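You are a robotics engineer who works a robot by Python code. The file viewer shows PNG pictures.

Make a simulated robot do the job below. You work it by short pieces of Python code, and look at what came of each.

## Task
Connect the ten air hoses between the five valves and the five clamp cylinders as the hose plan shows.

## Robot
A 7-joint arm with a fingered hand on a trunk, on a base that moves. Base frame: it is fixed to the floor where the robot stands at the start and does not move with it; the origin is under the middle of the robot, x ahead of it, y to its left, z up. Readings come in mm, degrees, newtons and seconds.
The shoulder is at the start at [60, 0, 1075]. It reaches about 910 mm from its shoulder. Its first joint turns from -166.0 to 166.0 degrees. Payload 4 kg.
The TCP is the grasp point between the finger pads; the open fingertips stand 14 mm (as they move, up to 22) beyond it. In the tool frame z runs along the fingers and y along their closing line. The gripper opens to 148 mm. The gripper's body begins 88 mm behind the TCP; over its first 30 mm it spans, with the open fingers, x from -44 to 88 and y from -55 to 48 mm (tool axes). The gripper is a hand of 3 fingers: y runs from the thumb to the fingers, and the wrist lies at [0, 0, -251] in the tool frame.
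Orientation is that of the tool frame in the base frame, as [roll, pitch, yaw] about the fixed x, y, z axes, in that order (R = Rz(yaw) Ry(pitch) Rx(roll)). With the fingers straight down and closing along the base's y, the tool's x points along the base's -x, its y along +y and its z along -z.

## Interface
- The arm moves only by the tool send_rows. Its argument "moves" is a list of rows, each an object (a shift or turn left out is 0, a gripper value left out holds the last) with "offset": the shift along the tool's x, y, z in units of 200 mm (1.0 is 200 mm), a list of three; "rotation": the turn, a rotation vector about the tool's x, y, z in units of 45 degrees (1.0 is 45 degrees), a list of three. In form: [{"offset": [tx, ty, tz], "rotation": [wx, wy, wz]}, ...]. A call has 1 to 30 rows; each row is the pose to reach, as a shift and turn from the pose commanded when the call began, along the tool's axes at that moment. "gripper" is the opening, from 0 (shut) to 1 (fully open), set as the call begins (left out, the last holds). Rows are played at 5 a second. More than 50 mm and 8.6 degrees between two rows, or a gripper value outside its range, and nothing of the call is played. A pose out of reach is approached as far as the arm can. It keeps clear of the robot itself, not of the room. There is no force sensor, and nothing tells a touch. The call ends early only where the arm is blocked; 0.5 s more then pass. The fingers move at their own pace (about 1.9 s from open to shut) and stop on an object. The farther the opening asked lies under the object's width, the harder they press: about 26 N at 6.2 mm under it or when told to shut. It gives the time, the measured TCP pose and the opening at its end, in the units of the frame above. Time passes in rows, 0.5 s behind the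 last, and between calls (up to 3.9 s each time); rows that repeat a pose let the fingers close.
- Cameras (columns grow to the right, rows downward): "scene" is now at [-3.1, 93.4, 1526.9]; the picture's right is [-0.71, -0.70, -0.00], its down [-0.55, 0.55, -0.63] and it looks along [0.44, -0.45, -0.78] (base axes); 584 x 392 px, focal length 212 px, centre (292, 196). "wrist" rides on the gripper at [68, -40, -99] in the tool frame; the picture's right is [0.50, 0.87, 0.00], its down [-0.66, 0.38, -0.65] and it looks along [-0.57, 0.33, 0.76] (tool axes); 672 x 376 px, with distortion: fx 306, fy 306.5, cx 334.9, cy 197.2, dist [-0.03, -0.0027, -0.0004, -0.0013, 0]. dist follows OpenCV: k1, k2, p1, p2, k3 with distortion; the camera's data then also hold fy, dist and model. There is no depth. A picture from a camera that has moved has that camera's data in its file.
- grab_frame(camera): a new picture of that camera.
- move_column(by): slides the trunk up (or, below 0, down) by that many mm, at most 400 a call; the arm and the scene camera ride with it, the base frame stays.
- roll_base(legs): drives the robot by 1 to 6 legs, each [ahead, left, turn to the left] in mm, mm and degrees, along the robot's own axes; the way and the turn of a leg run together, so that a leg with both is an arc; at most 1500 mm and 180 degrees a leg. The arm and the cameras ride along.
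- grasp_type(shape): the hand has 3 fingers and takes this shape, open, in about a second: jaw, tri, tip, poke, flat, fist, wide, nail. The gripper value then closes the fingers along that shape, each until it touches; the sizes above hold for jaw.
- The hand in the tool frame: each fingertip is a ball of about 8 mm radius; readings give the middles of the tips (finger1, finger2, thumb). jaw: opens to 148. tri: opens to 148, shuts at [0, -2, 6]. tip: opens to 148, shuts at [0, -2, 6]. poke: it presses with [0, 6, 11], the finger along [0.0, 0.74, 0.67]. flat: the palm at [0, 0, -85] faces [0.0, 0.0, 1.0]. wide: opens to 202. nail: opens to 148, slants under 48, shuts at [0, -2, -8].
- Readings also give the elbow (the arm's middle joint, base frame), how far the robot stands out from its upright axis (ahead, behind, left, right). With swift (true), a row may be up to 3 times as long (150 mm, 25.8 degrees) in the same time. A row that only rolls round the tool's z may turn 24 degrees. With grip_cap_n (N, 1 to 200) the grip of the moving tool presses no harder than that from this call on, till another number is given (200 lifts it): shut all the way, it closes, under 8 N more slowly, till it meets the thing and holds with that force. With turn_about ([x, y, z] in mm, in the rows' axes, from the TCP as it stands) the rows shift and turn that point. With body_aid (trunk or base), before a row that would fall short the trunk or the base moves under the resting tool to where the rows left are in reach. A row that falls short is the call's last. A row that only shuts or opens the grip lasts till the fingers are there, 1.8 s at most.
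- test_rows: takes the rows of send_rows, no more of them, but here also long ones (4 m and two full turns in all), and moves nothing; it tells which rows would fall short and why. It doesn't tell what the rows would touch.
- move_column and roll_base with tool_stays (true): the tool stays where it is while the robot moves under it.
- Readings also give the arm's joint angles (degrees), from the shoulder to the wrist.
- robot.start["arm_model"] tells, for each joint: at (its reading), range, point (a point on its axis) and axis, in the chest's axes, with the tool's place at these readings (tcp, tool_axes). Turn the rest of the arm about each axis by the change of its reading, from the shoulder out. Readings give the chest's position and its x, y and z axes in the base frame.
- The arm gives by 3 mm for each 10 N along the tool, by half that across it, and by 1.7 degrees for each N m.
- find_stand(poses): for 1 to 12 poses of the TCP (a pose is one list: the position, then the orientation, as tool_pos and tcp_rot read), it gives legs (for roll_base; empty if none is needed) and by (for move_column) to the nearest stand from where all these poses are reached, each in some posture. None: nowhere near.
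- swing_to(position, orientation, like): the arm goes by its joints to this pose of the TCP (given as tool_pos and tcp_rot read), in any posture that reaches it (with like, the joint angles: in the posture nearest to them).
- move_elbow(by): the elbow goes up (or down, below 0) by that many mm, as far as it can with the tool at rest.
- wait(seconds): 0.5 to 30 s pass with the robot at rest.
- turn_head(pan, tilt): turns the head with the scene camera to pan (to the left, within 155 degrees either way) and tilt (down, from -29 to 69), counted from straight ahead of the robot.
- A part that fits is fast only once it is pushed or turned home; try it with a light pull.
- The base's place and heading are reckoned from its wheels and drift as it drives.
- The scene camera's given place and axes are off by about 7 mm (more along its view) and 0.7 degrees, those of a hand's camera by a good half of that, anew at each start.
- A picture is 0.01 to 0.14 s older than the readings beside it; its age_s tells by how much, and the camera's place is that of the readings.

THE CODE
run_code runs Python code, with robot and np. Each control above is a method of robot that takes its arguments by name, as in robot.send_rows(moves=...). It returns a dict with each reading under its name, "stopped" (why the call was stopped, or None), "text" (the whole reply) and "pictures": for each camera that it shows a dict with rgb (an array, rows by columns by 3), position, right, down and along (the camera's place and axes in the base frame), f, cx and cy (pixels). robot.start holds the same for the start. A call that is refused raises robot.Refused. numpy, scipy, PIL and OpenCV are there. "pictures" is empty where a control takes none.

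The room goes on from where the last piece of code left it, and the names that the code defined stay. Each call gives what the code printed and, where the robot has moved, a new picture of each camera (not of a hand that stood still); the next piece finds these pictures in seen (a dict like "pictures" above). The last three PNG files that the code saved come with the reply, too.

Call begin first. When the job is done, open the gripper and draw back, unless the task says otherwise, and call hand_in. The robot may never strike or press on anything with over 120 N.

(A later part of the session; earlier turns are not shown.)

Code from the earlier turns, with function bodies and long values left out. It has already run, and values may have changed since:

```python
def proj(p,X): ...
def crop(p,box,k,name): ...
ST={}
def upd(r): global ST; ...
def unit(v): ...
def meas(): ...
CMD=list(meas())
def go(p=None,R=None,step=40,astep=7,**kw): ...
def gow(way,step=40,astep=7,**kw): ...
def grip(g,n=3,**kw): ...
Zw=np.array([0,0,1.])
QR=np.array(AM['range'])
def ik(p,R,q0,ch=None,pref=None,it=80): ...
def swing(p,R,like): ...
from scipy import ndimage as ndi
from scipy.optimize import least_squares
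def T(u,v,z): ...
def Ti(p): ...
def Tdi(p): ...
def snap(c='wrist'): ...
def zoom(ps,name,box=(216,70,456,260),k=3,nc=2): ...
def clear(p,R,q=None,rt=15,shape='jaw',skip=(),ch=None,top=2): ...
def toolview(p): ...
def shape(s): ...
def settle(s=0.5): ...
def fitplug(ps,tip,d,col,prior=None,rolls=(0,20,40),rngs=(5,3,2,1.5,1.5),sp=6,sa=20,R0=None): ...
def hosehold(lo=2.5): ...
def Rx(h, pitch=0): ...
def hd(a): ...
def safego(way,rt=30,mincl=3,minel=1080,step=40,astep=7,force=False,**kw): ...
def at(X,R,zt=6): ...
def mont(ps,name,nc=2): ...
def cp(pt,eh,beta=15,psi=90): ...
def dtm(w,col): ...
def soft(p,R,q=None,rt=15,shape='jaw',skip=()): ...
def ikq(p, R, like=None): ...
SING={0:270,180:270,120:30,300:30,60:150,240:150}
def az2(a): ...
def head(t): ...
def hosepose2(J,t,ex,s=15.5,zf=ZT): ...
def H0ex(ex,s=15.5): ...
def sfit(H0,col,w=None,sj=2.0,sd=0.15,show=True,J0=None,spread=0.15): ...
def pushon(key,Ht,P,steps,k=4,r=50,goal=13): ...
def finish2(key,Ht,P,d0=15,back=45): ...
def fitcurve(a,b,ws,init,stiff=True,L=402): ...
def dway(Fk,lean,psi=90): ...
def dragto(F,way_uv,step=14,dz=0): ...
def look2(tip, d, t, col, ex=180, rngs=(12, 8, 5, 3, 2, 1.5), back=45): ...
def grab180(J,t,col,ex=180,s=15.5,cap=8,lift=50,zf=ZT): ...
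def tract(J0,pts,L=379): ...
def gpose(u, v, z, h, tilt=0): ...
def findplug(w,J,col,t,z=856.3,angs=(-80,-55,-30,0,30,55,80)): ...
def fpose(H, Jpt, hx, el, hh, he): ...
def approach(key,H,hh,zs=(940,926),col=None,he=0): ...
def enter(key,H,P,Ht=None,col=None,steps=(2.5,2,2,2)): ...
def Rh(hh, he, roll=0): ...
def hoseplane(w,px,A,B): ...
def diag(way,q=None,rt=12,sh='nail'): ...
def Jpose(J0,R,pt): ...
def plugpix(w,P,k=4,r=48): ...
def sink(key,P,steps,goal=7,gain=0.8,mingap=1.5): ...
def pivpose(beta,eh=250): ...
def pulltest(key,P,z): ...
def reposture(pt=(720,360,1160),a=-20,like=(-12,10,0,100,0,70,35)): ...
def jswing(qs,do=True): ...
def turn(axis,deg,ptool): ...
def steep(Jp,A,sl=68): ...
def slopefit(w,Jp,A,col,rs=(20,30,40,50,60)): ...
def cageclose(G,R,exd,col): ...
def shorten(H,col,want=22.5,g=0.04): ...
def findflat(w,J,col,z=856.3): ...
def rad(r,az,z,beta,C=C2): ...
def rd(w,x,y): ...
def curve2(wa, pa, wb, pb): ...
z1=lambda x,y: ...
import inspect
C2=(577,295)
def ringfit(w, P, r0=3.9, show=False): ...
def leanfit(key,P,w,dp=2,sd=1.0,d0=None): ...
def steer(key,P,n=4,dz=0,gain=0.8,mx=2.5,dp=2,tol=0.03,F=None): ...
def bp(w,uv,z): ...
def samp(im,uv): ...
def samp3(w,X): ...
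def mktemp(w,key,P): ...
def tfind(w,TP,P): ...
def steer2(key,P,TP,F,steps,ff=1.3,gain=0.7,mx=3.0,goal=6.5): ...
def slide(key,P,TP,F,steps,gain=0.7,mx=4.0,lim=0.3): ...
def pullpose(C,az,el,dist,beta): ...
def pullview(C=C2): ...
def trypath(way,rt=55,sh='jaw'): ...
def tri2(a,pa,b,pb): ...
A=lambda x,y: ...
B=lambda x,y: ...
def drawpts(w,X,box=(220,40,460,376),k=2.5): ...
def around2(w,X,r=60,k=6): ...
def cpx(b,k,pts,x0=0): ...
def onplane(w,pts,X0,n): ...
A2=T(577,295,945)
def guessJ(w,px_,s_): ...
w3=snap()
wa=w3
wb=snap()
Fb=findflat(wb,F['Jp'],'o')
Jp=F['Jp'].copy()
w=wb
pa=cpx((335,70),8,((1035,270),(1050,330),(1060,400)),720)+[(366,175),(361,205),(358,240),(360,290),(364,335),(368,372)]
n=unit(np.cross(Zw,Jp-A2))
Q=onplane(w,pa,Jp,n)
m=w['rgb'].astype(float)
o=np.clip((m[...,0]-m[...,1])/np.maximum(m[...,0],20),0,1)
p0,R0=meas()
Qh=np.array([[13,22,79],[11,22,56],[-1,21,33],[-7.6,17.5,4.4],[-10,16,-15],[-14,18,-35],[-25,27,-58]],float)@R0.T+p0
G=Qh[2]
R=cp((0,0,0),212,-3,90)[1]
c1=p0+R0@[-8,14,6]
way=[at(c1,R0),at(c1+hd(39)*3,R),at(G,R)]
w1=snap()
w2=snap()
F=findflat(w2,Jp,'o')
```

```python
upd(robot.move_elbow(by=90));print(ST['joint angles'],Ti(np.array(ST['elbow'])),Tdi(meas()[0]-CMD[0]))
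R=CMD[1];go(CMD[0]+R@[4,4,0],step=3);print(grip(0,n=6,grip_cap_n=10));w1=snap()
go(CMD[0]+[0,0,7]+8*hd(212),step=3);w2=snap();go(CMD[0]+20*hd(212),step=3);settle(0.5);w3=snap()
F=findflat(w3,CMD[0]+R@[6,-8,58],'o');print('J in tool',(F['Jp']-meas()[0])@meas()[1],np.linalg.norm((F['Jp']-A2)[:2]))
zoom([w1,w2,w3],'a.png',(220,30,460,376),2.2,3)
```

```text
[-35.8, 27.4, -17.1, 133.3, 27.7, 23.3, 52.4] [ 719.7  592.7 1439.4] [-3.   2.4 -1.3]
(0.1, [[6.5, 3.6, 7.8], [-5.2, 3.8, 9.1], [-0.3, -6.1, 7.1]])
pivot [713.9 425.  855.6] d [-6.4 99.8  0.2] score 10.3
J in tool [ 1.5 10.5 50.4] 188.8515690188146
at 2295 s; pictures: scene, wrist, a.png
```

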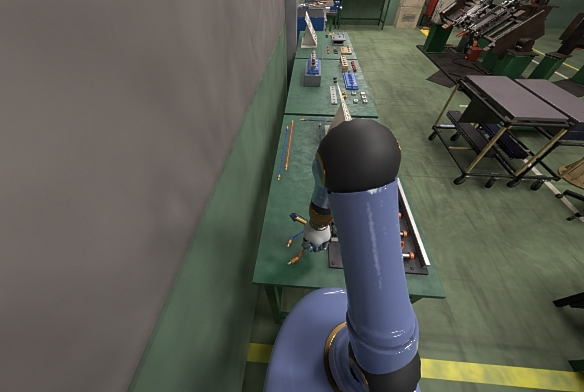

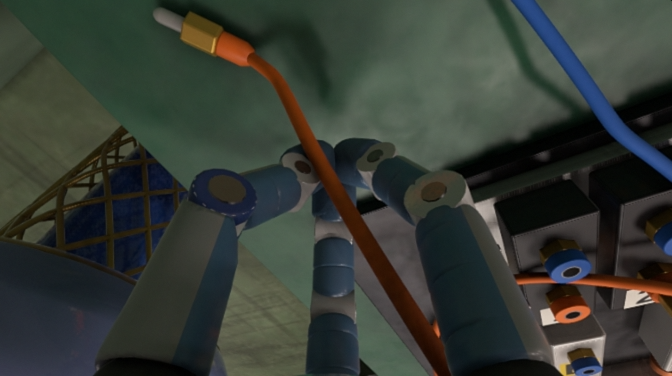

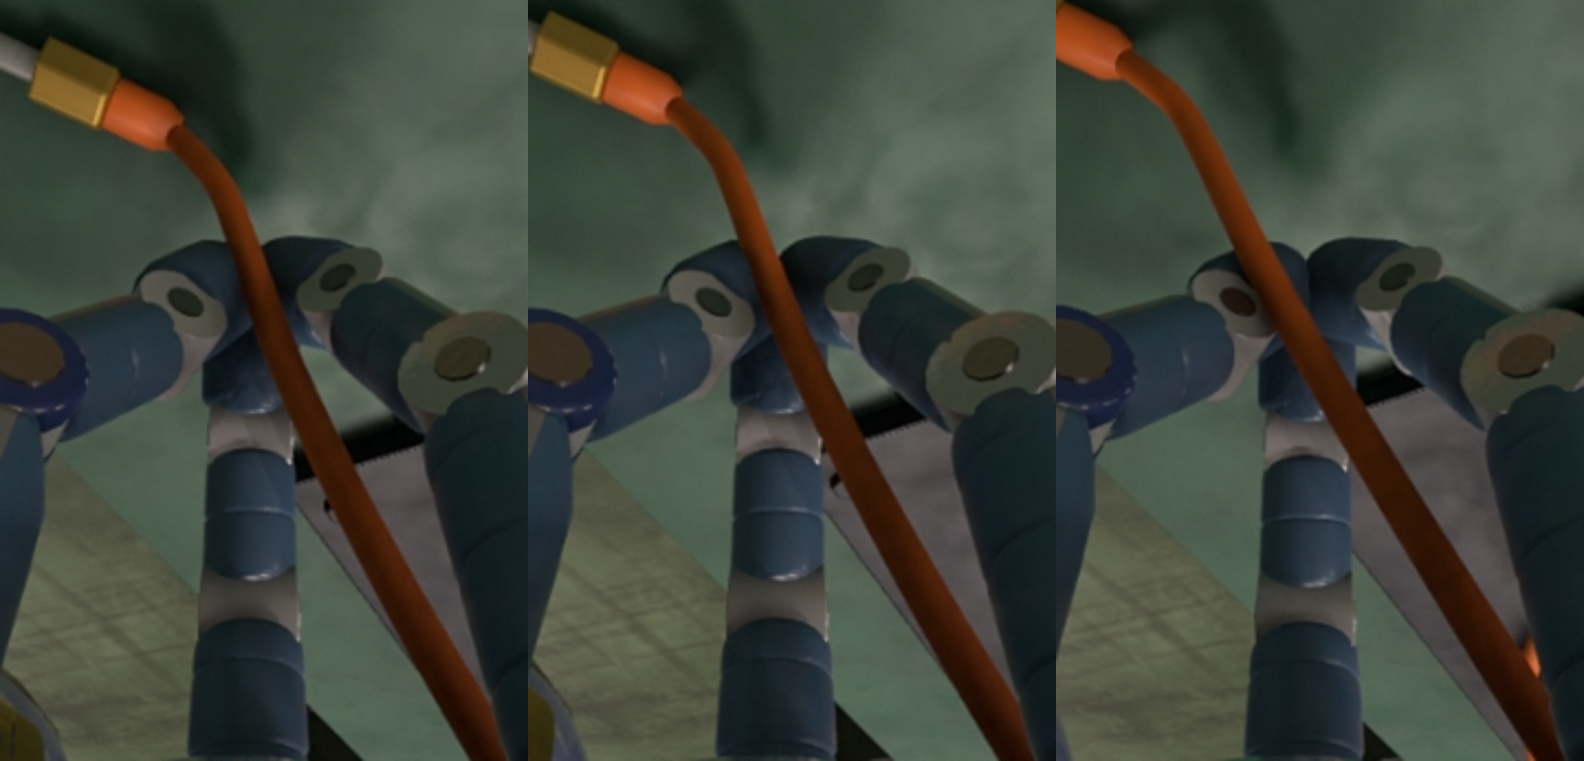

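```python
def trace(w,start,d0,col,n=60,step=4,gapmax=12):
    im=w['rgb'].astype(np.float32);a=(im[...,0]-im[...,1]*0.9-im[...,2]*0.4) if col=='o' else (im[...,2]-im[...,1]*1.25-im[...,0]*0.6)
    a=ndi.gaussian_filter(np.clip(a/(im.sum(2)/3+12),0,1),0.6);p=np.array(start,float);d=unit(np.array(d0,float));out=[];miss=0;S=np.arange(-16,16.1,0.25)
    for i in range(n):
        p=p+step*d;nn=np.array([-d[1],d[0]])
        if not(1<p[0]<670 and 1<p[1]<374): break
        v=samp(a,(p+S[:,None]*nn)[None])[0];pk=v[np.abs(S)<6].max();lab,_=ndi.label(v>0.5*pk);k=lab[np.abs(S)<6][v[np.abs(S)<6].argmax()];m=lab==k;wd=m.sum()*0.25
        if pk<0.25 or m[0] or m[-1] or wd<4 or (len(out)>2 and abs(wd-np.median([o[2] for o in out[-4:]]))>2.2+0.25*miss):
            miss+=1
            if miss>gapmax: break
            continue
        miss=0;p=p+S[m].mean()*nn;out.append((*p,wd))
        if len(out)>1: d=unit(0.5*d+0.5*unit(p-np.array(out[max(0,len(out)-4)][:2])))
    return np.array(out)
def hosefit(views,Jp,t0,Lmax=110):
    # views: (w, traced pts, pivot as seen in that view)
    S=np.array([0,15,30,50,75,Lmax]);from scipy.interpolate import CubicSpline
    def crv(x): return CubicSpline(S,np.vstack([np.zeros(3),x.reshape(-1,3)]),bc_type='natural')(np.linspace(0,Lmax,111))
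    def f(x):
        C_=crv(x);r=[]
        for w,tr,Jv in views:
            uv=proj(w,C_+Jv);idx=np.arange(8,111,4)
            a,b=tr[:-1,:2],tr[1:,:2];ab=b-a;P_=uv[idx][:,None];tt=((P_-a)*ab).sum(2)/(ab*ab).sum(1);D=np.linalg.norm(P_-a-np.clip(tt,0,1)[...,None]*ab,axis=2);j=D.argmin(1);k=np.arange(len(j))
            sd=np.cross(ab[j],uv[idx]-a[j])/np.linalg.norm(ab[j],axis=1);ok=(np.linalg.norm(ab[j],axis=1)<9)&(tt[k,j]>-1.5)&(tt[k,j]<2.5);r.append(sd*ok/0.4)
        X=np.vstack([np.zeros(3),x.reshape(-1,3)]);dl=np.diff(X,axis=0);ln=np.linalg.norm(dl,axis=1);tn=dl/ln[:,None]
        return np.r_[np.concatenate(r),(ln-np.diff(S))/0.3,np.diff(tn,axis=0).ravel()/0.15]
    s=least_squares(f,(S[1:,None]*-t0).ravel(),loss='soft_l1');Q=crv(s.x)+Jp;print('cost %.1f'%s.cost,[(k,round(head(Jp-Q[k])),round(np.degrees(np.arcsin(unit(Q[k]-Jp)[2])))) for k in (15,25,40,60,100)]);return Q
vs=[]
for w_ in (w1,w3):
    Fv=findflat(w_,Jp,'o');u0=proj(w_,(Fv['Jp']-4*Fv['d'])[None])[0];tr=trace(w_,u0+[1,2],(0.7,0.7),'o',n=90);vs.append((w_,tr,Fv['Jp']))
F=Fv;Jp=F['Jp'].copy();Jp[2]=T(0,0,856)[2]
Q=hosefit(vs,Jp,steep(Jp,A2,62));print(((Q[::10]-meas()[0])@meas()[1]).round())
mont([drawpts(w_,Q[::5]-Jp+Jv) for w_,_,Jv in vs],'a.png',2)
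for w_,tr,Jv in vs:
    uv=proj(w_,Q-Jp+Jv);dep=(Q-Jp+Jv-np.array(w_['position']))@np.array(w_['along']);j=[np.linalg.norm(tr[:,:2]-uv[k],axis=1).argmin() for k in (15,40,70,100)];print('diam',(tr[j,2]*dep[[15,40,70,100]]/306).round(1))
```

```text
pivot [770.7 451.5 855.9] d [81.5 57.6  6.3] score 86.2
pivot [770.2 450.3 855.2] d [80.5 59.2  3.1] score 94.9
cost 991.0 [(15, 65, 61), (25, 65, 59), (40, 52, 60), (60, 40, 58), (100, 38, 59)]
[[ 10. -50.  53.]
 [ 12. -47.  45.]
 [ 15. -44.  37.]
 [ 17. -40.  30.]
 [ 16. -35.  22.]
 [ 15. -30.  13.]
 [ 14. -24.   5.]
 [ 15. -18.  -3.]
 [ 15. -13. -11.]
 [ 16.  -9. -20.]
 [ 15.  -6. -30.]
 [ 15.  -4. -40.]]
diam [5.1 5.1 5.3 5.2]
diam [5.2 4.8 4.9 4.9]
at 2295 s; pictures: a.png
```

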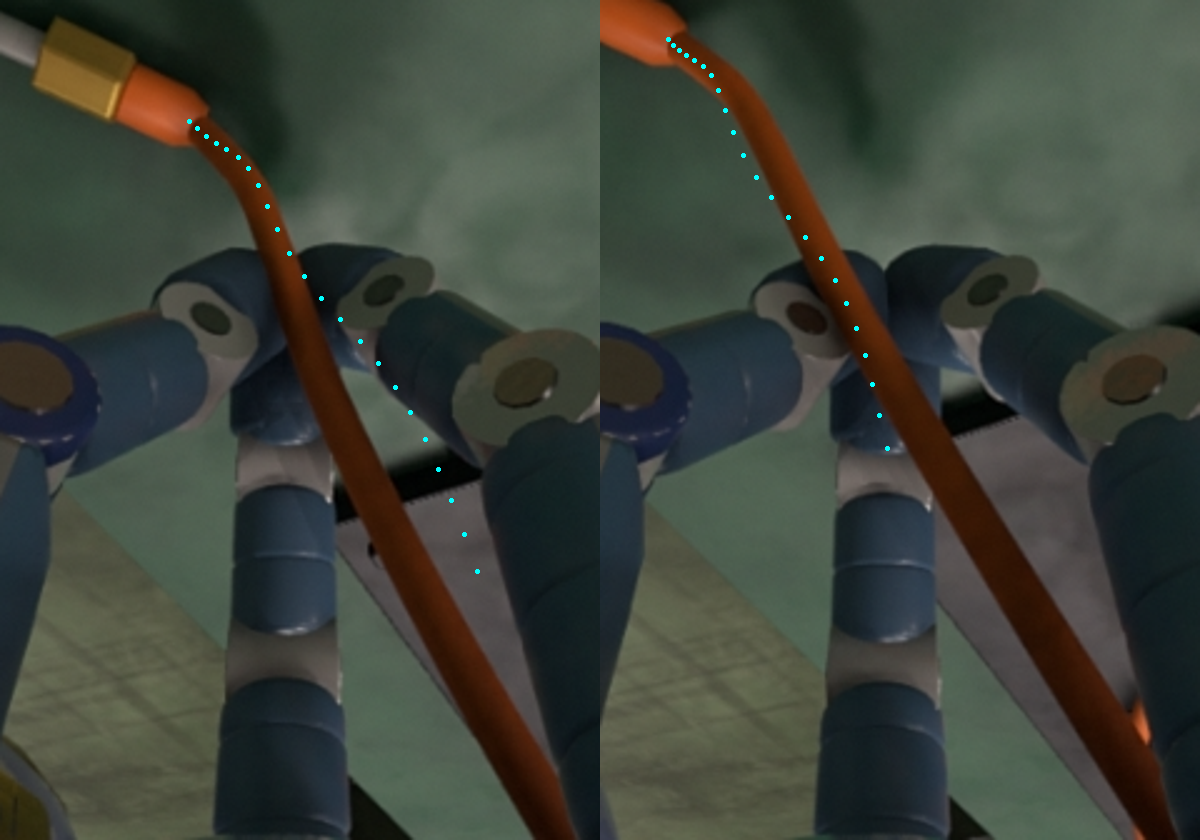

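```python
def hosetool(w,Jv,d,col,zs=(6,),D=5.1):
    # hose line in the tool frame from its width
    u0=proj(w,(Jv-4*d)[None])[0];tr=trace(w,u0+[1,2],(0.7,0.7),col,n=90);tv=toolview(w);c=np.array(tv['position']);al=np.array(tv['along'])
    wd=ndi.median_filter(tr[:,2],5);X=np.array([c+rd(tv,x,y)/(rd(tv,x,y)@al)*306*D/k for (x,y),k in zip(tr[:,:2],wd)]);return X,tr
gow([(CMD[0]-20*hd(212),R),(CMD[0]-28*hd(212)-[0,0,7],R)],step=4);print(grip(0.16,n=3));settle(0.5);w1=snap()
F=findflat(w1,Jp,'o');X,tr=hosetool(w1,F['Jp'],F['d'],'o');print('J',((F['Jp']-meas()[0])@meas()[1]).round(),X[::5].round().tolist())
n=unit(np.cross(Zw,F['Jp']-A2));print(((onplane(w1,tr[::5,:2],F['Jp'],n)-meas()[0])@meas()[1]).round().tolist())
```

```text
(22.6, [[17.1, 9.2, 6.1], [-17.0, 10.2, 6.1], [0.4, -19.4, 6.3]])
pivot [770.8 451.1 853.5] d [81.  57.7 10.5] score 87.1
J [ 10. -27.  48.] [[14.0, -22.0, 33.0], [17.0, -16.0, 18.0], [15.0, -11.0, 10.0], [13.0, -7.0, 1.0], [14.0, -5.0, -11.0], [14.0, -2.0, -20.0], [13.0, 2.0, -26.0], [14.0, 4.0, -35.0], [16.0, 6.0, -47.0], [16.0, 9.0, -51.0], [16.0, 12.0, -56.0], [15.0, 15.0, -60.0], [16.0, 17.0, -64.0], [16.0, 19.0, -68.0], [15.0, 22.0, -72.0]]
[[11.0, -21.0, 43.0], [12.0, -13.0, 33.0], [13.0, -9.0, 18.0], [13.0, -6.0, 4.0], [13.0, -3.0, -8.0], [14.0, -1.0, -18.0], [14.0, 2.0, -26.0], [14.0, 5.0, -34.0], [15.0, 9.0, -44.0], [15.0, 11.0, -50.0], [16.0, 13.0, -55.0], [16.0, 16.0, -59.0], [16.0, 18.0, -64.0], [16.0, 20.0, -68.0], [17.0, 22.0, -72.0]]
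at 2301 s; pictures: scene, wrist
```

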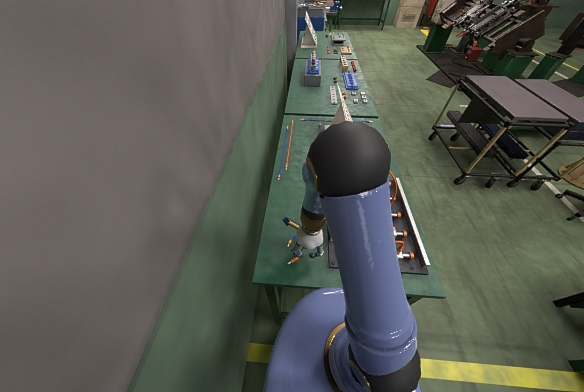

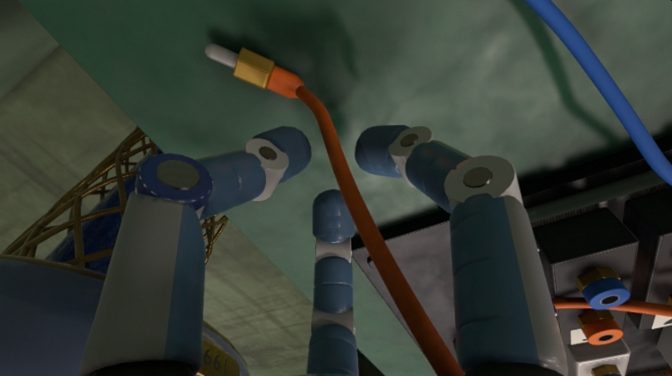

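```python
go(CMD[0]+R@[13,-7,0],step=3);w0=snap();print(grip(0,n=6,grip_cap_n=10));w1=snap()
go(CMD[0]+[0,0,6]+8*hd(215),step=3);go(CMD[0]+20*hd(215),step=3);settle(0.5);w3=snap()
F=findflat(w3,CMD[0]+R@[-2,-12,54],'o');print('J in tool',(F['Jp']-meas()[0])@meas()[1],np.linalg.norm((F['Jp']-A2)[:2]))
zoom([w0,w1,w3],'a.png',(220,30,460,376),2.2,3)
```

```text
(0.0, [[10.4, 5.5, 8.2], [-5.3, 3.5, 6.9], [0.2, -6.9, 6.9]])
pivot [747.4 426.3 854.7] d [76.4 64.   8.4] score 87.2
J in tool [  3.5 -12.9  52. ] 215.07487361493148
at 2308 s; pictures: scene, wrist, a.png
```

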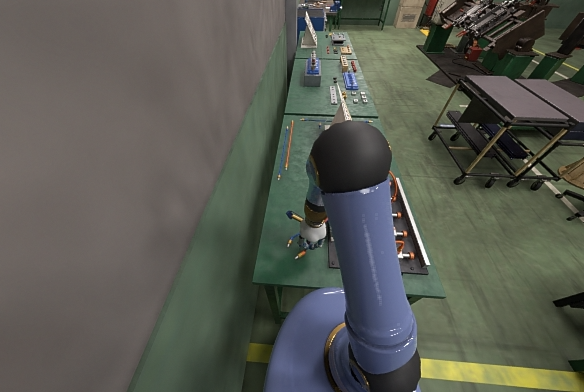

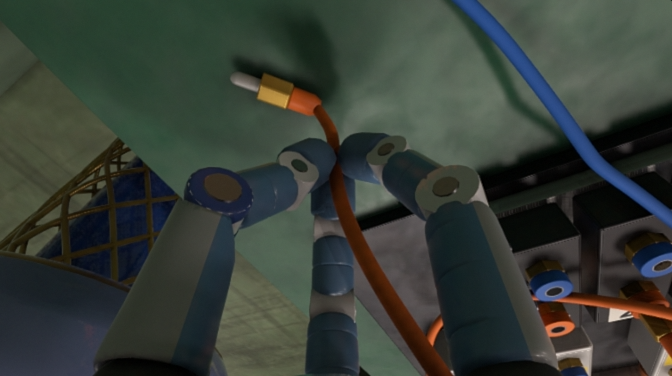

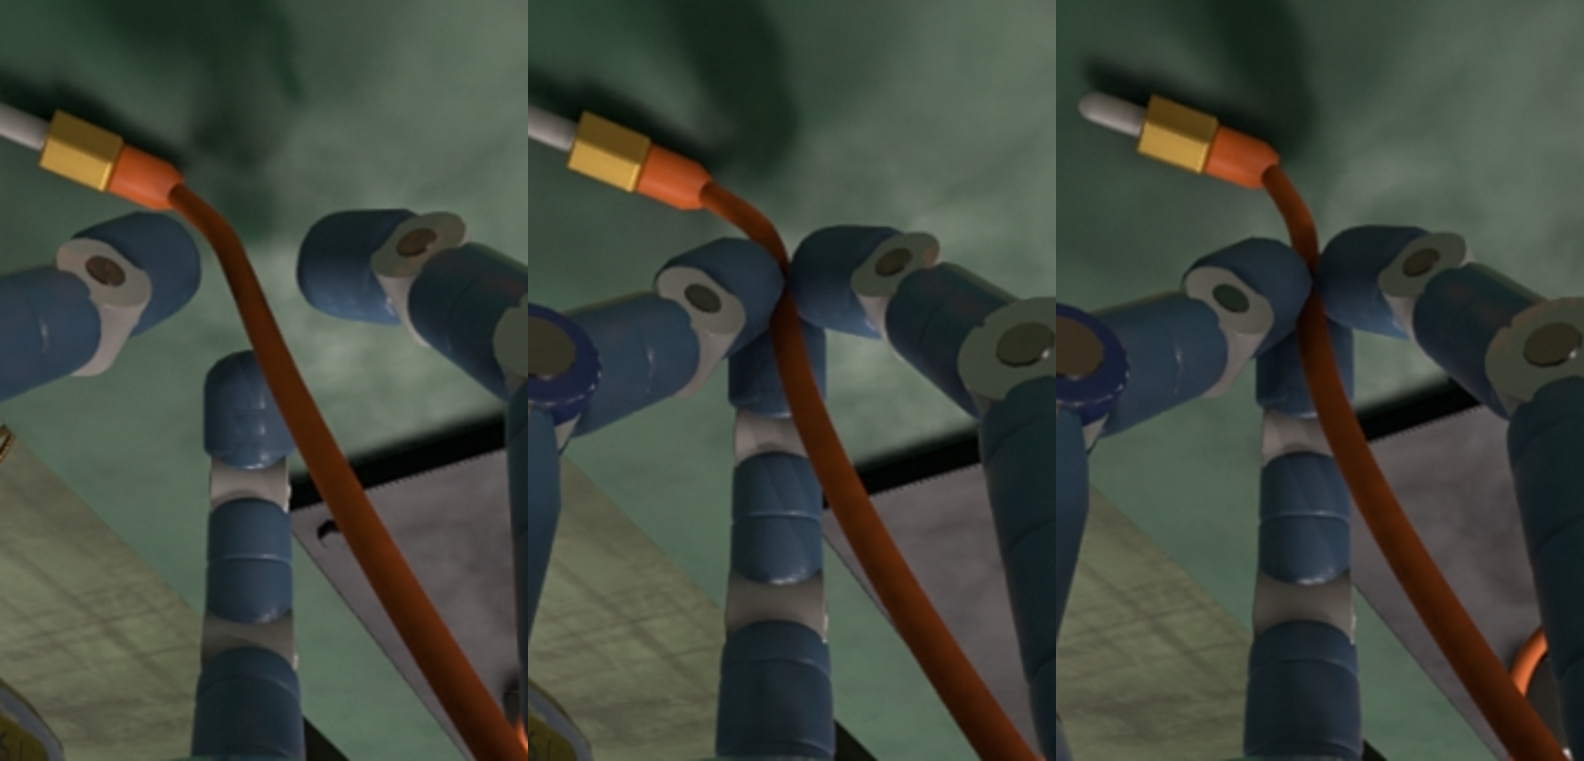

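```python
def trackflat(F,col='o'):
    w=snap();G_=fitplug([w],F['tip'],F['d'],col,prior=lambda t,dd:[(t[2]-20*dd[2]-T(0,0,856.3)[2])/0.7,dd[2]/0.06],rngs=(8,5,3,2,1.5),sp=10,sa=20)
    G_['w']=w;G_['Jp']=G_['tip']-43.5*G_['d'];G_['Jt']=(G_['Jp']-meas()[0])@meas()[1];print('J',Ti(G_['Jp']),'tool',G_['Jt'].round(1),'score',G_['score'],'gap',ST['finger_gap']);return G_
print(grip(0.045,n=3));F=trackflat(F);ims=[F['w']]
for zt in (45,38,32):
    e=(F['Jt']-[0,-3,0])*[1,1,0]*(F['Jt'][2]-zt)/max(F['Jt'][2]-26,5);go(CMD[0]+R@(e+[0,0,F['Jt'][2]-zt]),step=2);F=trackflat(F);ims.append(F['w'])
zoom(ims,'a.png',(220,50,420,280),2.2,4)
```

```text
(8.4, [[11.3, 5.4, 6.5], [-9.9, 5.2, 6.5], [0.0, -11.7, 6.5]])
J [750.1 429.2 855.6] tool [  2.4 -16.8  51.2] score 93.9 gap 8.4
J [755.6 427.8 854. ] tool [  6.5 -16.9  48.3] score 41.4 gap 6.5
J [751.3 430.1 856.3] tool [-1.6 -9.2 35.1] score 8.0 gap 8.4
J [753.1 429.2 857.1] tool [-0.4 -7.7 31.3] score 5.7 gap 8.6
at 2313 s; pictures: scene, wrist, a.png
```

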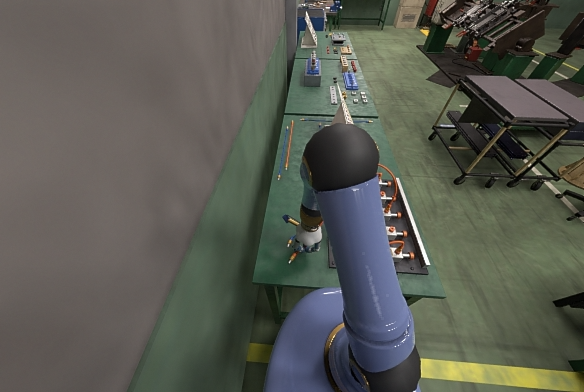

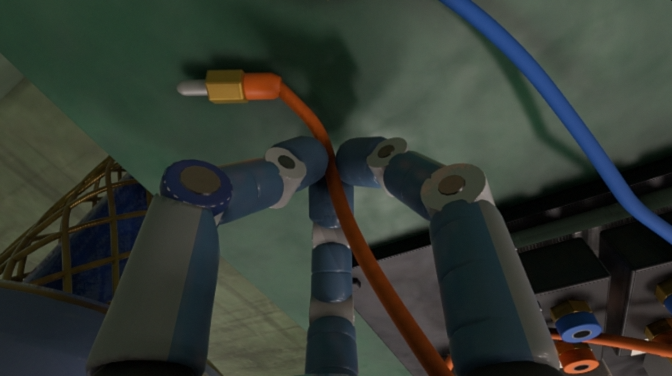

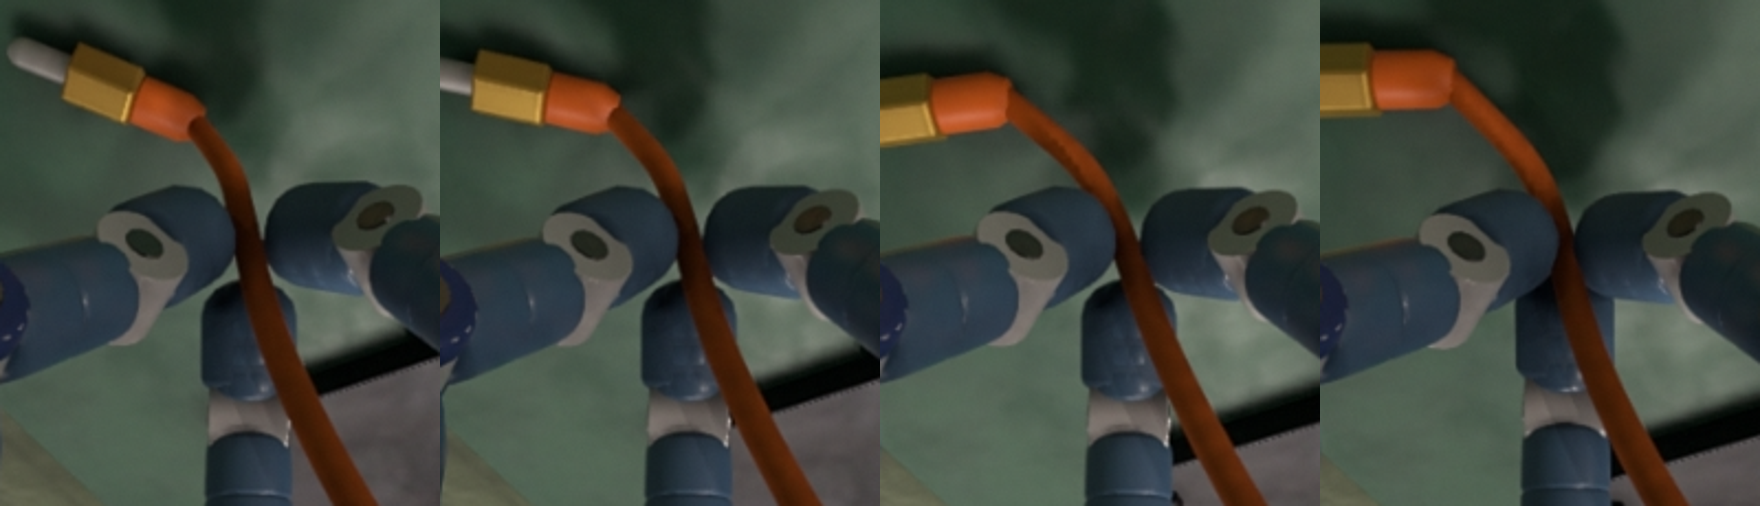

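```python
print(grip(0,n=3,grip_cap_n=10));go(T(577+195*np.cos(np.radians(41)),295+195*np.sin(np.radians(41)),909),step=3);settle(0.5);w3=snap()
F=findflat(w3,CMD[0]+R@[0,-13,52],'o');print(np.linalg.norm((F['Jp']-A2)[:2]))
print(grip(0.15,n=4));settle(3);w1=snap()
def lineview(F,col='o',A=None,w=None):
    w=snap() if w is None else w;F=findflat(w,F['Jp'],col);X,tr=hosetool(w,F['Jp'],F['d'],col);p,R=meas();F['Jt']=(F['Jp']-p)@R;print('J',F['Jt'].round(1),'radius',np.linalg.norm((F['Jp']-A2)[:2]).round(),'\nwidth',X[:36:3].round().astype(int).tolist())
    n=unit(np.cross(Zw,F['Jp']-(A2 if A is None else A)));F['Y']=(onplane(w,tr[:,:2],F['Jp'],n)-p)@R;F['X']=X;print('plane',F['Y'][:36:3].round().astype(int).tolist());return F
F=lineview(F);zoom([w3,F['w']],'a.png',(220,30,460,376),2.2,3)
```

```text
(7.9, [[7.8, 5.6, 5.1], [-5.5, 2.2, 4.8], [0.0, -11.1, 6.3]])
pivot [741.4 428.8 858.4] d [95.3 30.1 -4.6] score 96.5
211.97536125762272
(21.7, [[16.2, 11.0, 6.3], [-16.2, 9.0, 5.7], [-0.4, -19.6, 6.3]])
pivot [741.8 444.5 855.7] d [ 97.6 -21.6   3.5] score 94.5
J [ -4.7 -23.4  52.1] radius 222.0 
width [[-3, -19, 47], [-3, -13, 44], [0, -9, 34], [-1, -5, 28], [-1, -2, 21], [-1, 1, 15], [0, 3, 7], [2, 4, -3], [3, 6, -9], [6, 6, -19], [7, 9, -27], [8, 11, -32]]
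plane [[-4, -17, 47], [-3, -12, 43], [-2, -7, 37], [-1, -3, 29], [0, 0, 21], [0, 2, 13], [1, 5, 5], [1, 7, -1], [2, 9, -7], [2, 11, -13], [3, 15, -22], [3, 17, -26]]
at 2321 s; pictures: scene, wrist, a.png
```

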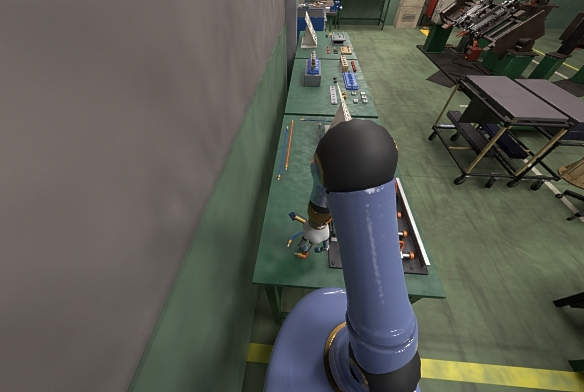

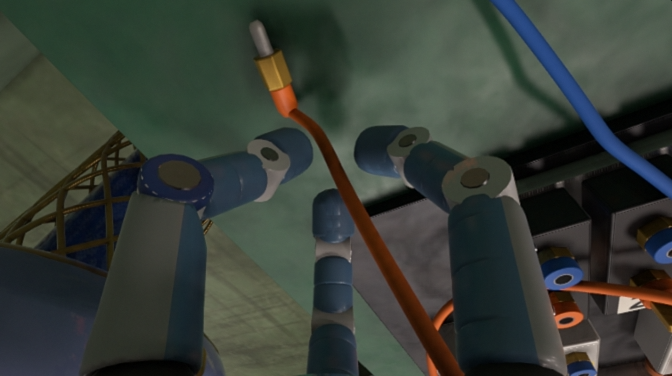

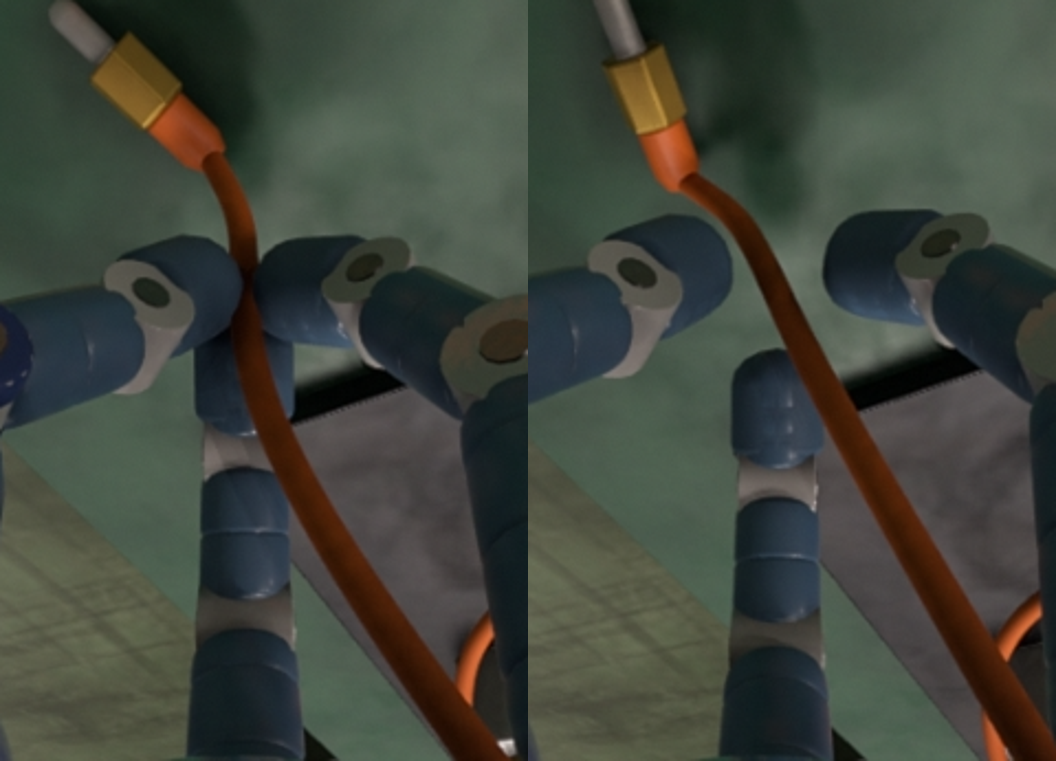

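```python
Gt=F['Jt']+21*unit(np.array([2.6,14.5,-15.3]));go(CMD[0]+R@(Gt-[0,-0.5,7]),step=3);settle(0.5);w5=snap()
Fn=trackflat(F);print('moved',Tdi(Fn['Jp']-F['Jp']),ST['fingertips']);crop(w5,(220,50,440,376),3,'a.png')
```

```text
J [761.2 469.2 857.4] tool [-13.3 -45.3  23.6] score 19.1 gap 21.7
moved [19.5 24.7  1.7] [[16.2, 11.0, 6.3], [-16.2, 9.0, 5.7], [-0.4, -19.6, 6.3]]
at 2324 s; pictures: scene, wrist, a.png
```

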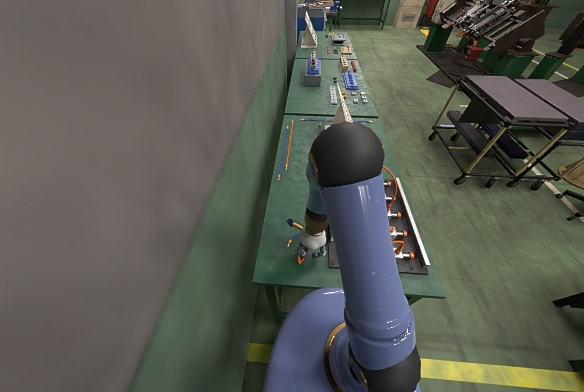

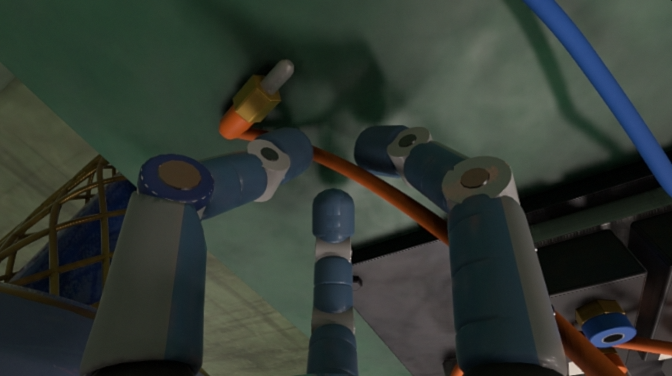

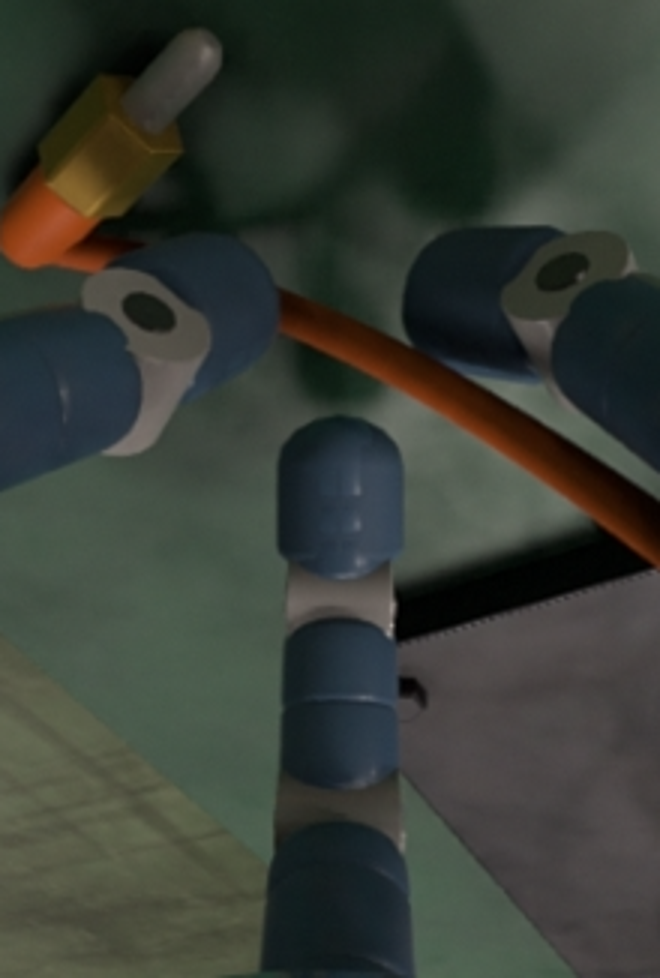

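```python
go(CMD[0]+[0,0,35]+15*hd(45),step=4);w1=snap();go(CMD[0]+[0,0,35]+35*hd(45),step=5);settle(2);w2=snap()
F=findflat(w2,T(765,475,856),'o');zoom([w1,w2],'a.png',(200,30,500,376),2.2,2)
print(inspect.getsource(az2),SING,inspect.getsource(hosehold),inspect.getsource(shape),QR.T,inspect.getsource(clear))
```

```text
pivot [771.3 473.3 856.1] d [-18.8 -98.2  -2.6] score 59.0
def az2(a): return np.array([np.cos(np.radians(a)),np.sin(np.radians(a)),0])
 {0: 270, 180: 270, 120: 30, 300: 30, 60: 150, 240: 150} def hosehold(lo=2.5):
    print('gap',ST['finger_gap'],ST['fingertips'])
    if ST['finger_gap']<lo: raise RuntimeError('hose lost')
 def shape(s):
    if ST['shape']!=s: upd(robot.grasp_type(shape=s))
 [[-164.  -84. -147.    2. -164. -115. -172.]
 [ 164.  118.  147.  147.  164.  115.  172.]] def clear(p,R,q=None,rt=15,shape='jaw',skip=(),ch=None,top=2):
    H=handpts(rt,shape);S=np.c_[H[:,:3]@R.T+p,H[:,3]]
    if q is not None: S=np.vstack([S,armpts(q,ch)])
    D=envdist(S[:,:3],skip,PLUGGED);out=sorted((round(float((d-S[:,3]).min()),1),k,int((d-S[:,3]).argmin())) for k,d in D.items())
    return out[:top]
at 2331 s; pictures: scene, wrist, a.png
```

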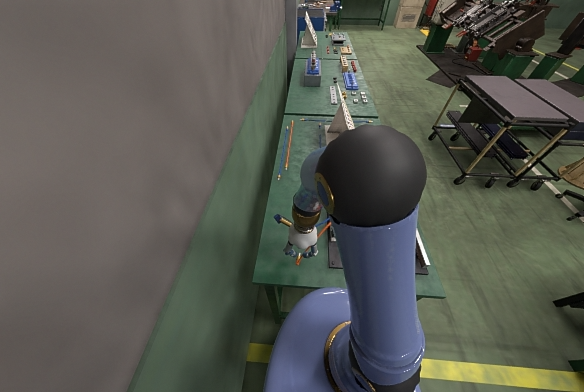

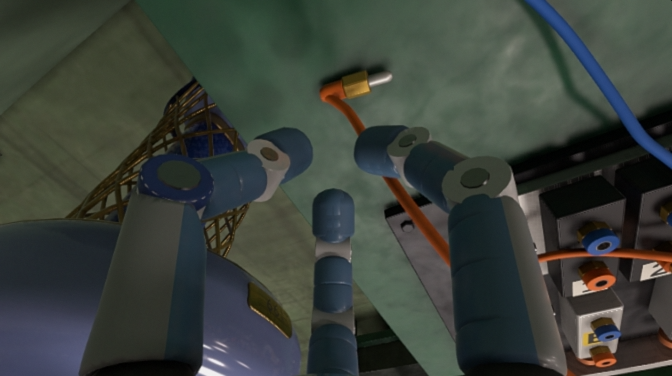

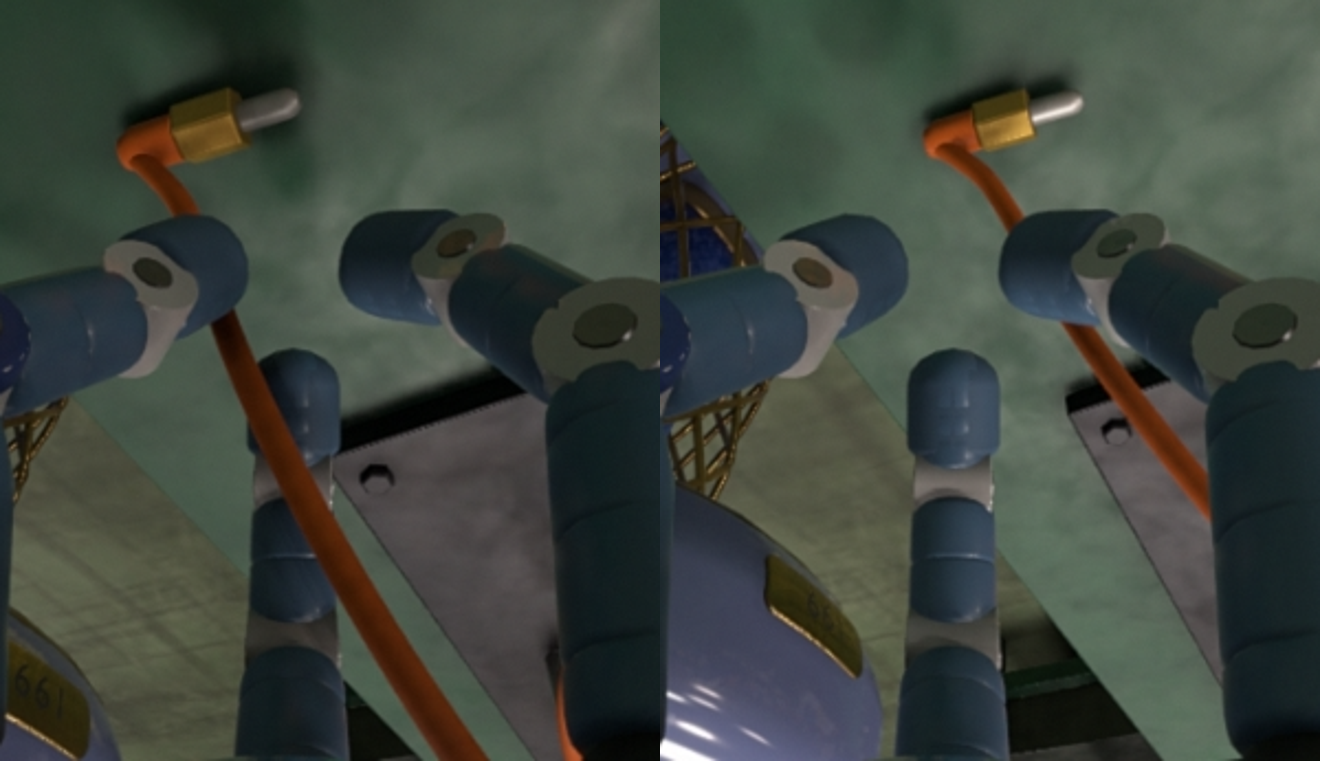

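```python
Hn=H0ex(180,16);Hn['d']=np.array([-1.,0,0]);Hn['tip']=Hn['J']+46*Hn['d']
def np_(r,az,z,el=0,he=90,hh=None,H=None,C=C2):
    H=Hn if H is None else H;pt=(C[0]+r*np.cos(np.radians(az)),C[1]+r*np.sin(np.radians(az)),z);return fpose(H,pt,az+180,el,az if hh is None else hh,he)
Jg=T(828,505,856);c,Rg=hosepose2(Jg,hd(40),180,16)
qs=[ikq(c+[0,0,100],Rg) ] if False else None
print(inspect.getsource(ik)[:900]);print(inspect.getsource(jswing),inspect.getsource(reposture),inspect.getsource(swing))
```

```text
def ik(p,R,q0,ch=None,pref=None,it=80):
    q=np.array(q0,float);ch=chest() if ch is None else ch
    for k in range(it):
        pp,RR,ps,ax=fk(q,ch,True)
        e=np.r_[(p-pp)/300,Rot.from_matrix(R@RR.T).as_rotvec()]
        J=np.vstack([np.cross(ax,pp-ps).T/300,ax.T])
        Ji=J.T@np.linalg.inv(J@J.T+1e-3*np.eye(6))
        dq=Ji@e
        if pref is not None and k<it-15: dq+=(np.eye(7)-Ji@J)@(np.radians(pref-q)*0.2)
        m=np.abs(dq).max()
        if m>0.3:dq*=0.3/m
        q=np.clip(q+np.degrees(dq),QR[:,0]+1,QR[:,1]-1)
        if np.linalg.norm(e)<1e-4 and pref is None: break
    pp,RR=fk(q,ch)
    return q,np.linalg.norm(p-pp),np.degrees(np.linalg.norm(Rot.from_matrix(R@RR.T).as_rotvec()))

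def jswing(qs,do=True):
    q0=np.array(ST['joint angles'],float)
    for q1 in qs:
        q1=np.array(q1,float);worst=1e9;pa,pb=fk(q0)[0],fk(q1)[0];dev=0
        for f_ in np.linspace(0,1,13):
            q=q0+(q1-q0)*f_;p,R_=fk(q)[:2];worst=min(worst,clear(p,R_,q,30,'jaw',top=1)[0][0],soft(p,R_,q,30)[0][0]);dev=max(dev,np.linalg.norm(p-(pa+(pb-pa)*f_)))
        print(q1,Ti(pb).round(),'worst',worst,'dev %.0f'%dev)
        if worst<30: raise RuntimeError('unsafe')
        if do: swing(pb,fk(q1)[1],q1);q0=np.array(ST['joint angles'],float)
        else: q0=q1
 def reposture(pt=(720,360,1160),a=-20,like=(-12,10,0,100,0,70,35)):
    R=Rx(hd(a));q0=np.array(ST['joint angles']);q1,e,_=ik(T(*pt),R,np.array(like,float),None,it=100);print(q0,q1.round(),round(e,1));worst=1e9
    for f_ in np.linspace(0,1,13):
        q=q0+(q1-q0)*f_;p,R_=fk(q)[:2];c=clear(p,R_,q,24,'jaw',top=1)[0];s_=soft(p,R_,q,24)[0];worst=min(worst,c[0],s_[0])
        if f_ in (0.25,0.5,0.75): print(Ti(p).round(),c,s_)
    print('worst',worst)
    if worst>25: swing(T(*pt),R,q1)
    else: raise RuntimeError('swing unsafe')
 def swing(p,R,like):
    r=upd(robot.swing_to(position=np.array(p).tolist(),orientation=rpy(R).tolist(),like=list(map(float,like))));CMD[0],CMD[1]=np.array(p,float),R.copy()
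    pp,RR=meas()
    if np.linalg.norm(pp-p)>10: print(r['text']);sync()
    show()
at 2331 s; pictures: none, as the robot has not moved
```

```python
wayN=[(c+[0,0,130],Rx(hd(260))),(c+[0,0,100],Rg),(c,Rg),np_(290,40,980),np_(230,58,1030),np_(190,90,1050),np_(230,125,1050),np_(260,150,1050),
 fpose(Hn,(365,350,1060),345,40,158,50),fpose(Hn,(365,270,1075),10,70,150,20),fpose(Hn,(380,185,1060),30,80,145,10),fpose(Hn,(420,155,1000),30,85,144,6),fpose(Hn,(420,155,946),30,85,144,6)]
q=diag(wayN,rt=10,sh='nail')
for hh in (130,136,142,148,154):
  for he in (0,8,15):
    p_,R_=fpose(Hn,(420,155,946),hh+180,90-he,hh,he);qq,e,a=ik(p_,R_,q);print(hh,he,round(e),qq.round().astype(int).tolist(),clear(p_,R_,qq,10,'nail',skip=('Do',),top=2),soft(p_,R_,qq,10,'nail')[0])
```

```text
[813. 497. 979.] wr [ 813.  497. 1230.] [-71, 15, -36, 133, 16, 35, 123] err 0 (100.8, 'wall', 31) [(154, 'Dbtail', 3), (210, 'Ao3o', 7)]
[813. 497. 949.] wr [ 813.  497. 1200.] [-74, 22, -41, 134, 28, 32, 152] err 0 (99.2, 'table', 0) [(136, 'Dbtail', 27), (194, 'Ao3o', 7)]
[813. 497. 849.] wr [ 813.  497. 1100.] [-56, 37, -19, 134, 48, 16, 133] err 0 (-0.8, 'table', 0) [(81, 'Dbtail', 40), (160, 'Ao3o', 40)]
[784. 474. 974.] wr [ 784.  474. 1225.] [-73, 19, -46, 133, 23, 36, 149] err 0 (124.5, 'table', 0) [(138, 'Dbtail', 27), (175, 'Ao3o', 7)]
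[ 687.  479. 1024.] wr [ 687.  479. 1275.] [-70, 1, -55, 138, 1, 41, 135] err 0 (152.5, 'valves', 3) [(149, 'Ao3o', 3), (194, 'Dbtail', 27)]
[ 573.  469. 1044.] wr [ 573.  469. 1295.] [-62, -4, -69, 136, -5, 46, 87] err 0 (150.1, 'Ab', 3) [(115, 'Ao3o', 3), (212, 'Co5o', 7)]
[ 451.  468. 1044.] wr [ 451.  468. 1295.] [-33, 13, -68, 128, 16, 49, 9] err 0 (103.0, 'Ao', 0) [(80, 'Ao3o', 2), (173, 'Co5o', 7)]
[ 364.  414. 1044.] wr [ 364.  414. 1295.] [-5, 27, -52, 109, 26, 57, -29] err 0 (105.0, 'Ao', 24) [(99, 'Ao3o', 25), (131, 'Co5o', 7)]
[ 379.  342. 1066.] wr [ 229.  402. 1258.] [27, 41, -32, 86, 52, 90, -56] err 0 (129.7, 'Ao', 27) [(99, 'Co5o', 3), (121, 'Ao3o', 27)]
[ 374.  265. 1089.] wr [ 163.  382. 1158.] [41, 57, -17, 69, 76, 106, -55] err 0 (130.6, 'Co', 15) [(72, 'Co5o', 12), (160, 'Ao3o', 31)]
[ 385.  180. 1076.] wr [ 178.  320. 1095.] [41, 69, -10, 55, 88, 101, -45] err 0 (116.5, 'Co', 31) [(38, 'Co5o', 27), (151, 'Dbtail', 15)]
[ 424.  149. 1016.] wr [ 220.  295. 1025.] [38, 75, -7, 55, 91, 96, -45] err 0 (57.9, 'Co', 31) [(15, 'Co5o', 31), (79, 'Dbtail', 27)]
[424. 149. 962.] wr [220. 295. 971.] [38, 84, -7, 48, 92, 96, -47] err 0 (12.0, 'Co', 33) [(17, 'Co5o', 33), (49, 'Dbtail', 26)]
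130 0 0 [39, 75, -4, 71, 101, 87, -56] [(5.2, 'Co', 34), (15.2, 'padD', 19)] (7, 'Co5o', 34)
130 8 0 [36, 70, -7, 75, 99, 82, -54] [(14.0, 'Co', 34), (20.5, 'padD', 19)] (7, 'Co5o', 34)
130 15 0 [33, 67, -10, 77, 96, 78, -51] [(20.7, 'Co', 33), (25.4, 'padD', 19)] (6, 'Co5o', 40)
136 0 0 [38, 78, -5, 62, 96, 91, -50] [(8.6, 'Co', 33), (15.2, 'padD', 19)] (11, 'Co5o', 33)
136 8 0 [36, 74, -8, 66, 94, 86, -49] [(15.0, 'Co', 33), (20.5, 'padD', 19)] (12, 'Co5o', 33)
136 15 0 [33, 70, -11, 69, 92, 83, -47] [(20.9, 'Co', 33), (25.4, 'padD', 19)] (13, 'Co5o', 33)
142 0 0 [38, 83, -6, 51, 93, 95, -44] [(12.0, 'Co', 33), (15.2, 'padD', 19)] (16, 'Co5o', 33)
142 8 0 [36, 78, -9, 56, 91, 91, -44] [(17.3, 'Co', 33), (20.5, 'padD', 19)] (16, 'Co5o', 33)
142 15 0 [34, 74, -12, 59, 88, 87, -43] [(22.4, 'Co', 33), (25.4, 'padD', 19)] (16, 'Co5o', 33)
148 0 0 [39, 90, -6, 35, 91, 99, -36] [(15.2, 'padD', 19), (15.6, 'Co', 31)] (19, 'Co5o', 31)
148 8 0 [37, 84, -10, 43, 88, 96, -38] [(19.3, 'Co', 31), (20.5, 'padD', 19)] (20, 'Co5o', 31)
148 15 0 [34, 79, -13, 48, 85, 92, -38] [(22.8, 'Co', 31), (25.4, 'padD', 19)] (21, 'Co5o', 31)
154 0 11 [39, 96, -7, 22, 90, 104, -29] [(15.2, 'padD', 19), (17.2, 'rail', 36)] (22, 'Co5o', 31)
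154 8 1 [39, 98, -9, 13, 87, 101, -23] [(20.5, 'padD', 19), (20.8, 'Co', 31)] (22, 'Co5o', 31)
154 15 0 [36, 87, -13, 30, 83, 98, -30] [(23.7, 'Co', 31), (25.4, 'padD', 19)] (23, 'Co5o', 31)
at 2331 s; pictures: none, as the robot has not moved
```

```python
R=CMD[1];w=snap();Jp=F['Jp'].copy()
tr=trace(w,(331,98),(0.8,0.6),'o',n=70);n=unit(np.cross(Zw,Jp-A2));Y=onplane(w,tr[:,:2],Jp,n);Ls=np.linalg.norm(Y-Jp,axis=1);print(np.c_[Ls,Ti(Y)][::3].round())
G=np.array([np.interp(52,Ls,Y[:,i]) for i in range(3)]);print(Ti(G))
safego([at(G+[0,0,20]+14*hd(42),R),at(G,R)],22,step=4,minel=1000);settle(0.5);w1=snap()
Fn=findflat(w1,Jp,'o');tr=trace(w1,proj(w1,Fn['Jp'][None])[0]+[6,5],(0.7,0.7),'o',n=70);tv=toolview(w1);c_=np.array(tv['position']);al=np.array(tv['along'])
X=np.array([c_+rd(tv,x,y)/(rd(tv,x,y)@al)*306*5.1/k for (x,y),k in zip(tr[:,:2],ndi.median_filter(tr[:,2],5))]);print(X[:40:3].round().astype(int).tolist())
print(((onplane(w1,tr[:40:3,:2],Fn['Jp'],unit(np.cross(Zw,Fn['Jp']-A2)))-meas()[0])@meas()[1]).round().astype(int).tolist())
```

```text
[[ 10. 765. 467. 851.]]
[763.  465.7 864.1]
err 0 marg 12(q4) q [-35, 32, -11, 134, 32, 17, 53] clear (5.5, 'table', 0) at 3/4 soft - elb 1424
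pivot [771.3 473.6 858.3] d [-19.9 -98.   -2.4] score 38.8
[[1, -4, 7], [2, 0, 3], [4, 3, -4], [4, 6, -8], [4, 8, -13], [3, 11, -17], [4, 12, -23], [5, 13, -28], [4, 16, -32], [5, 17, -37], [6, 18, -41], [6, 21, -50], [7, 23, -54], [7, 25, -57]]
[[2, -2, 9], [3, 2, 4], [4, 5, -1], [4, 8, -7], [5, 10, -12], [5, 11, -18], [6, 13, -23], [6, 15, -28], [6, 16, -33], [7, 17, -37], [7, 19, -41], [8, 22, -50], [8, 24, -54], [9, 25, -57]]
at 2337 s; pictures: scene, wrist
```

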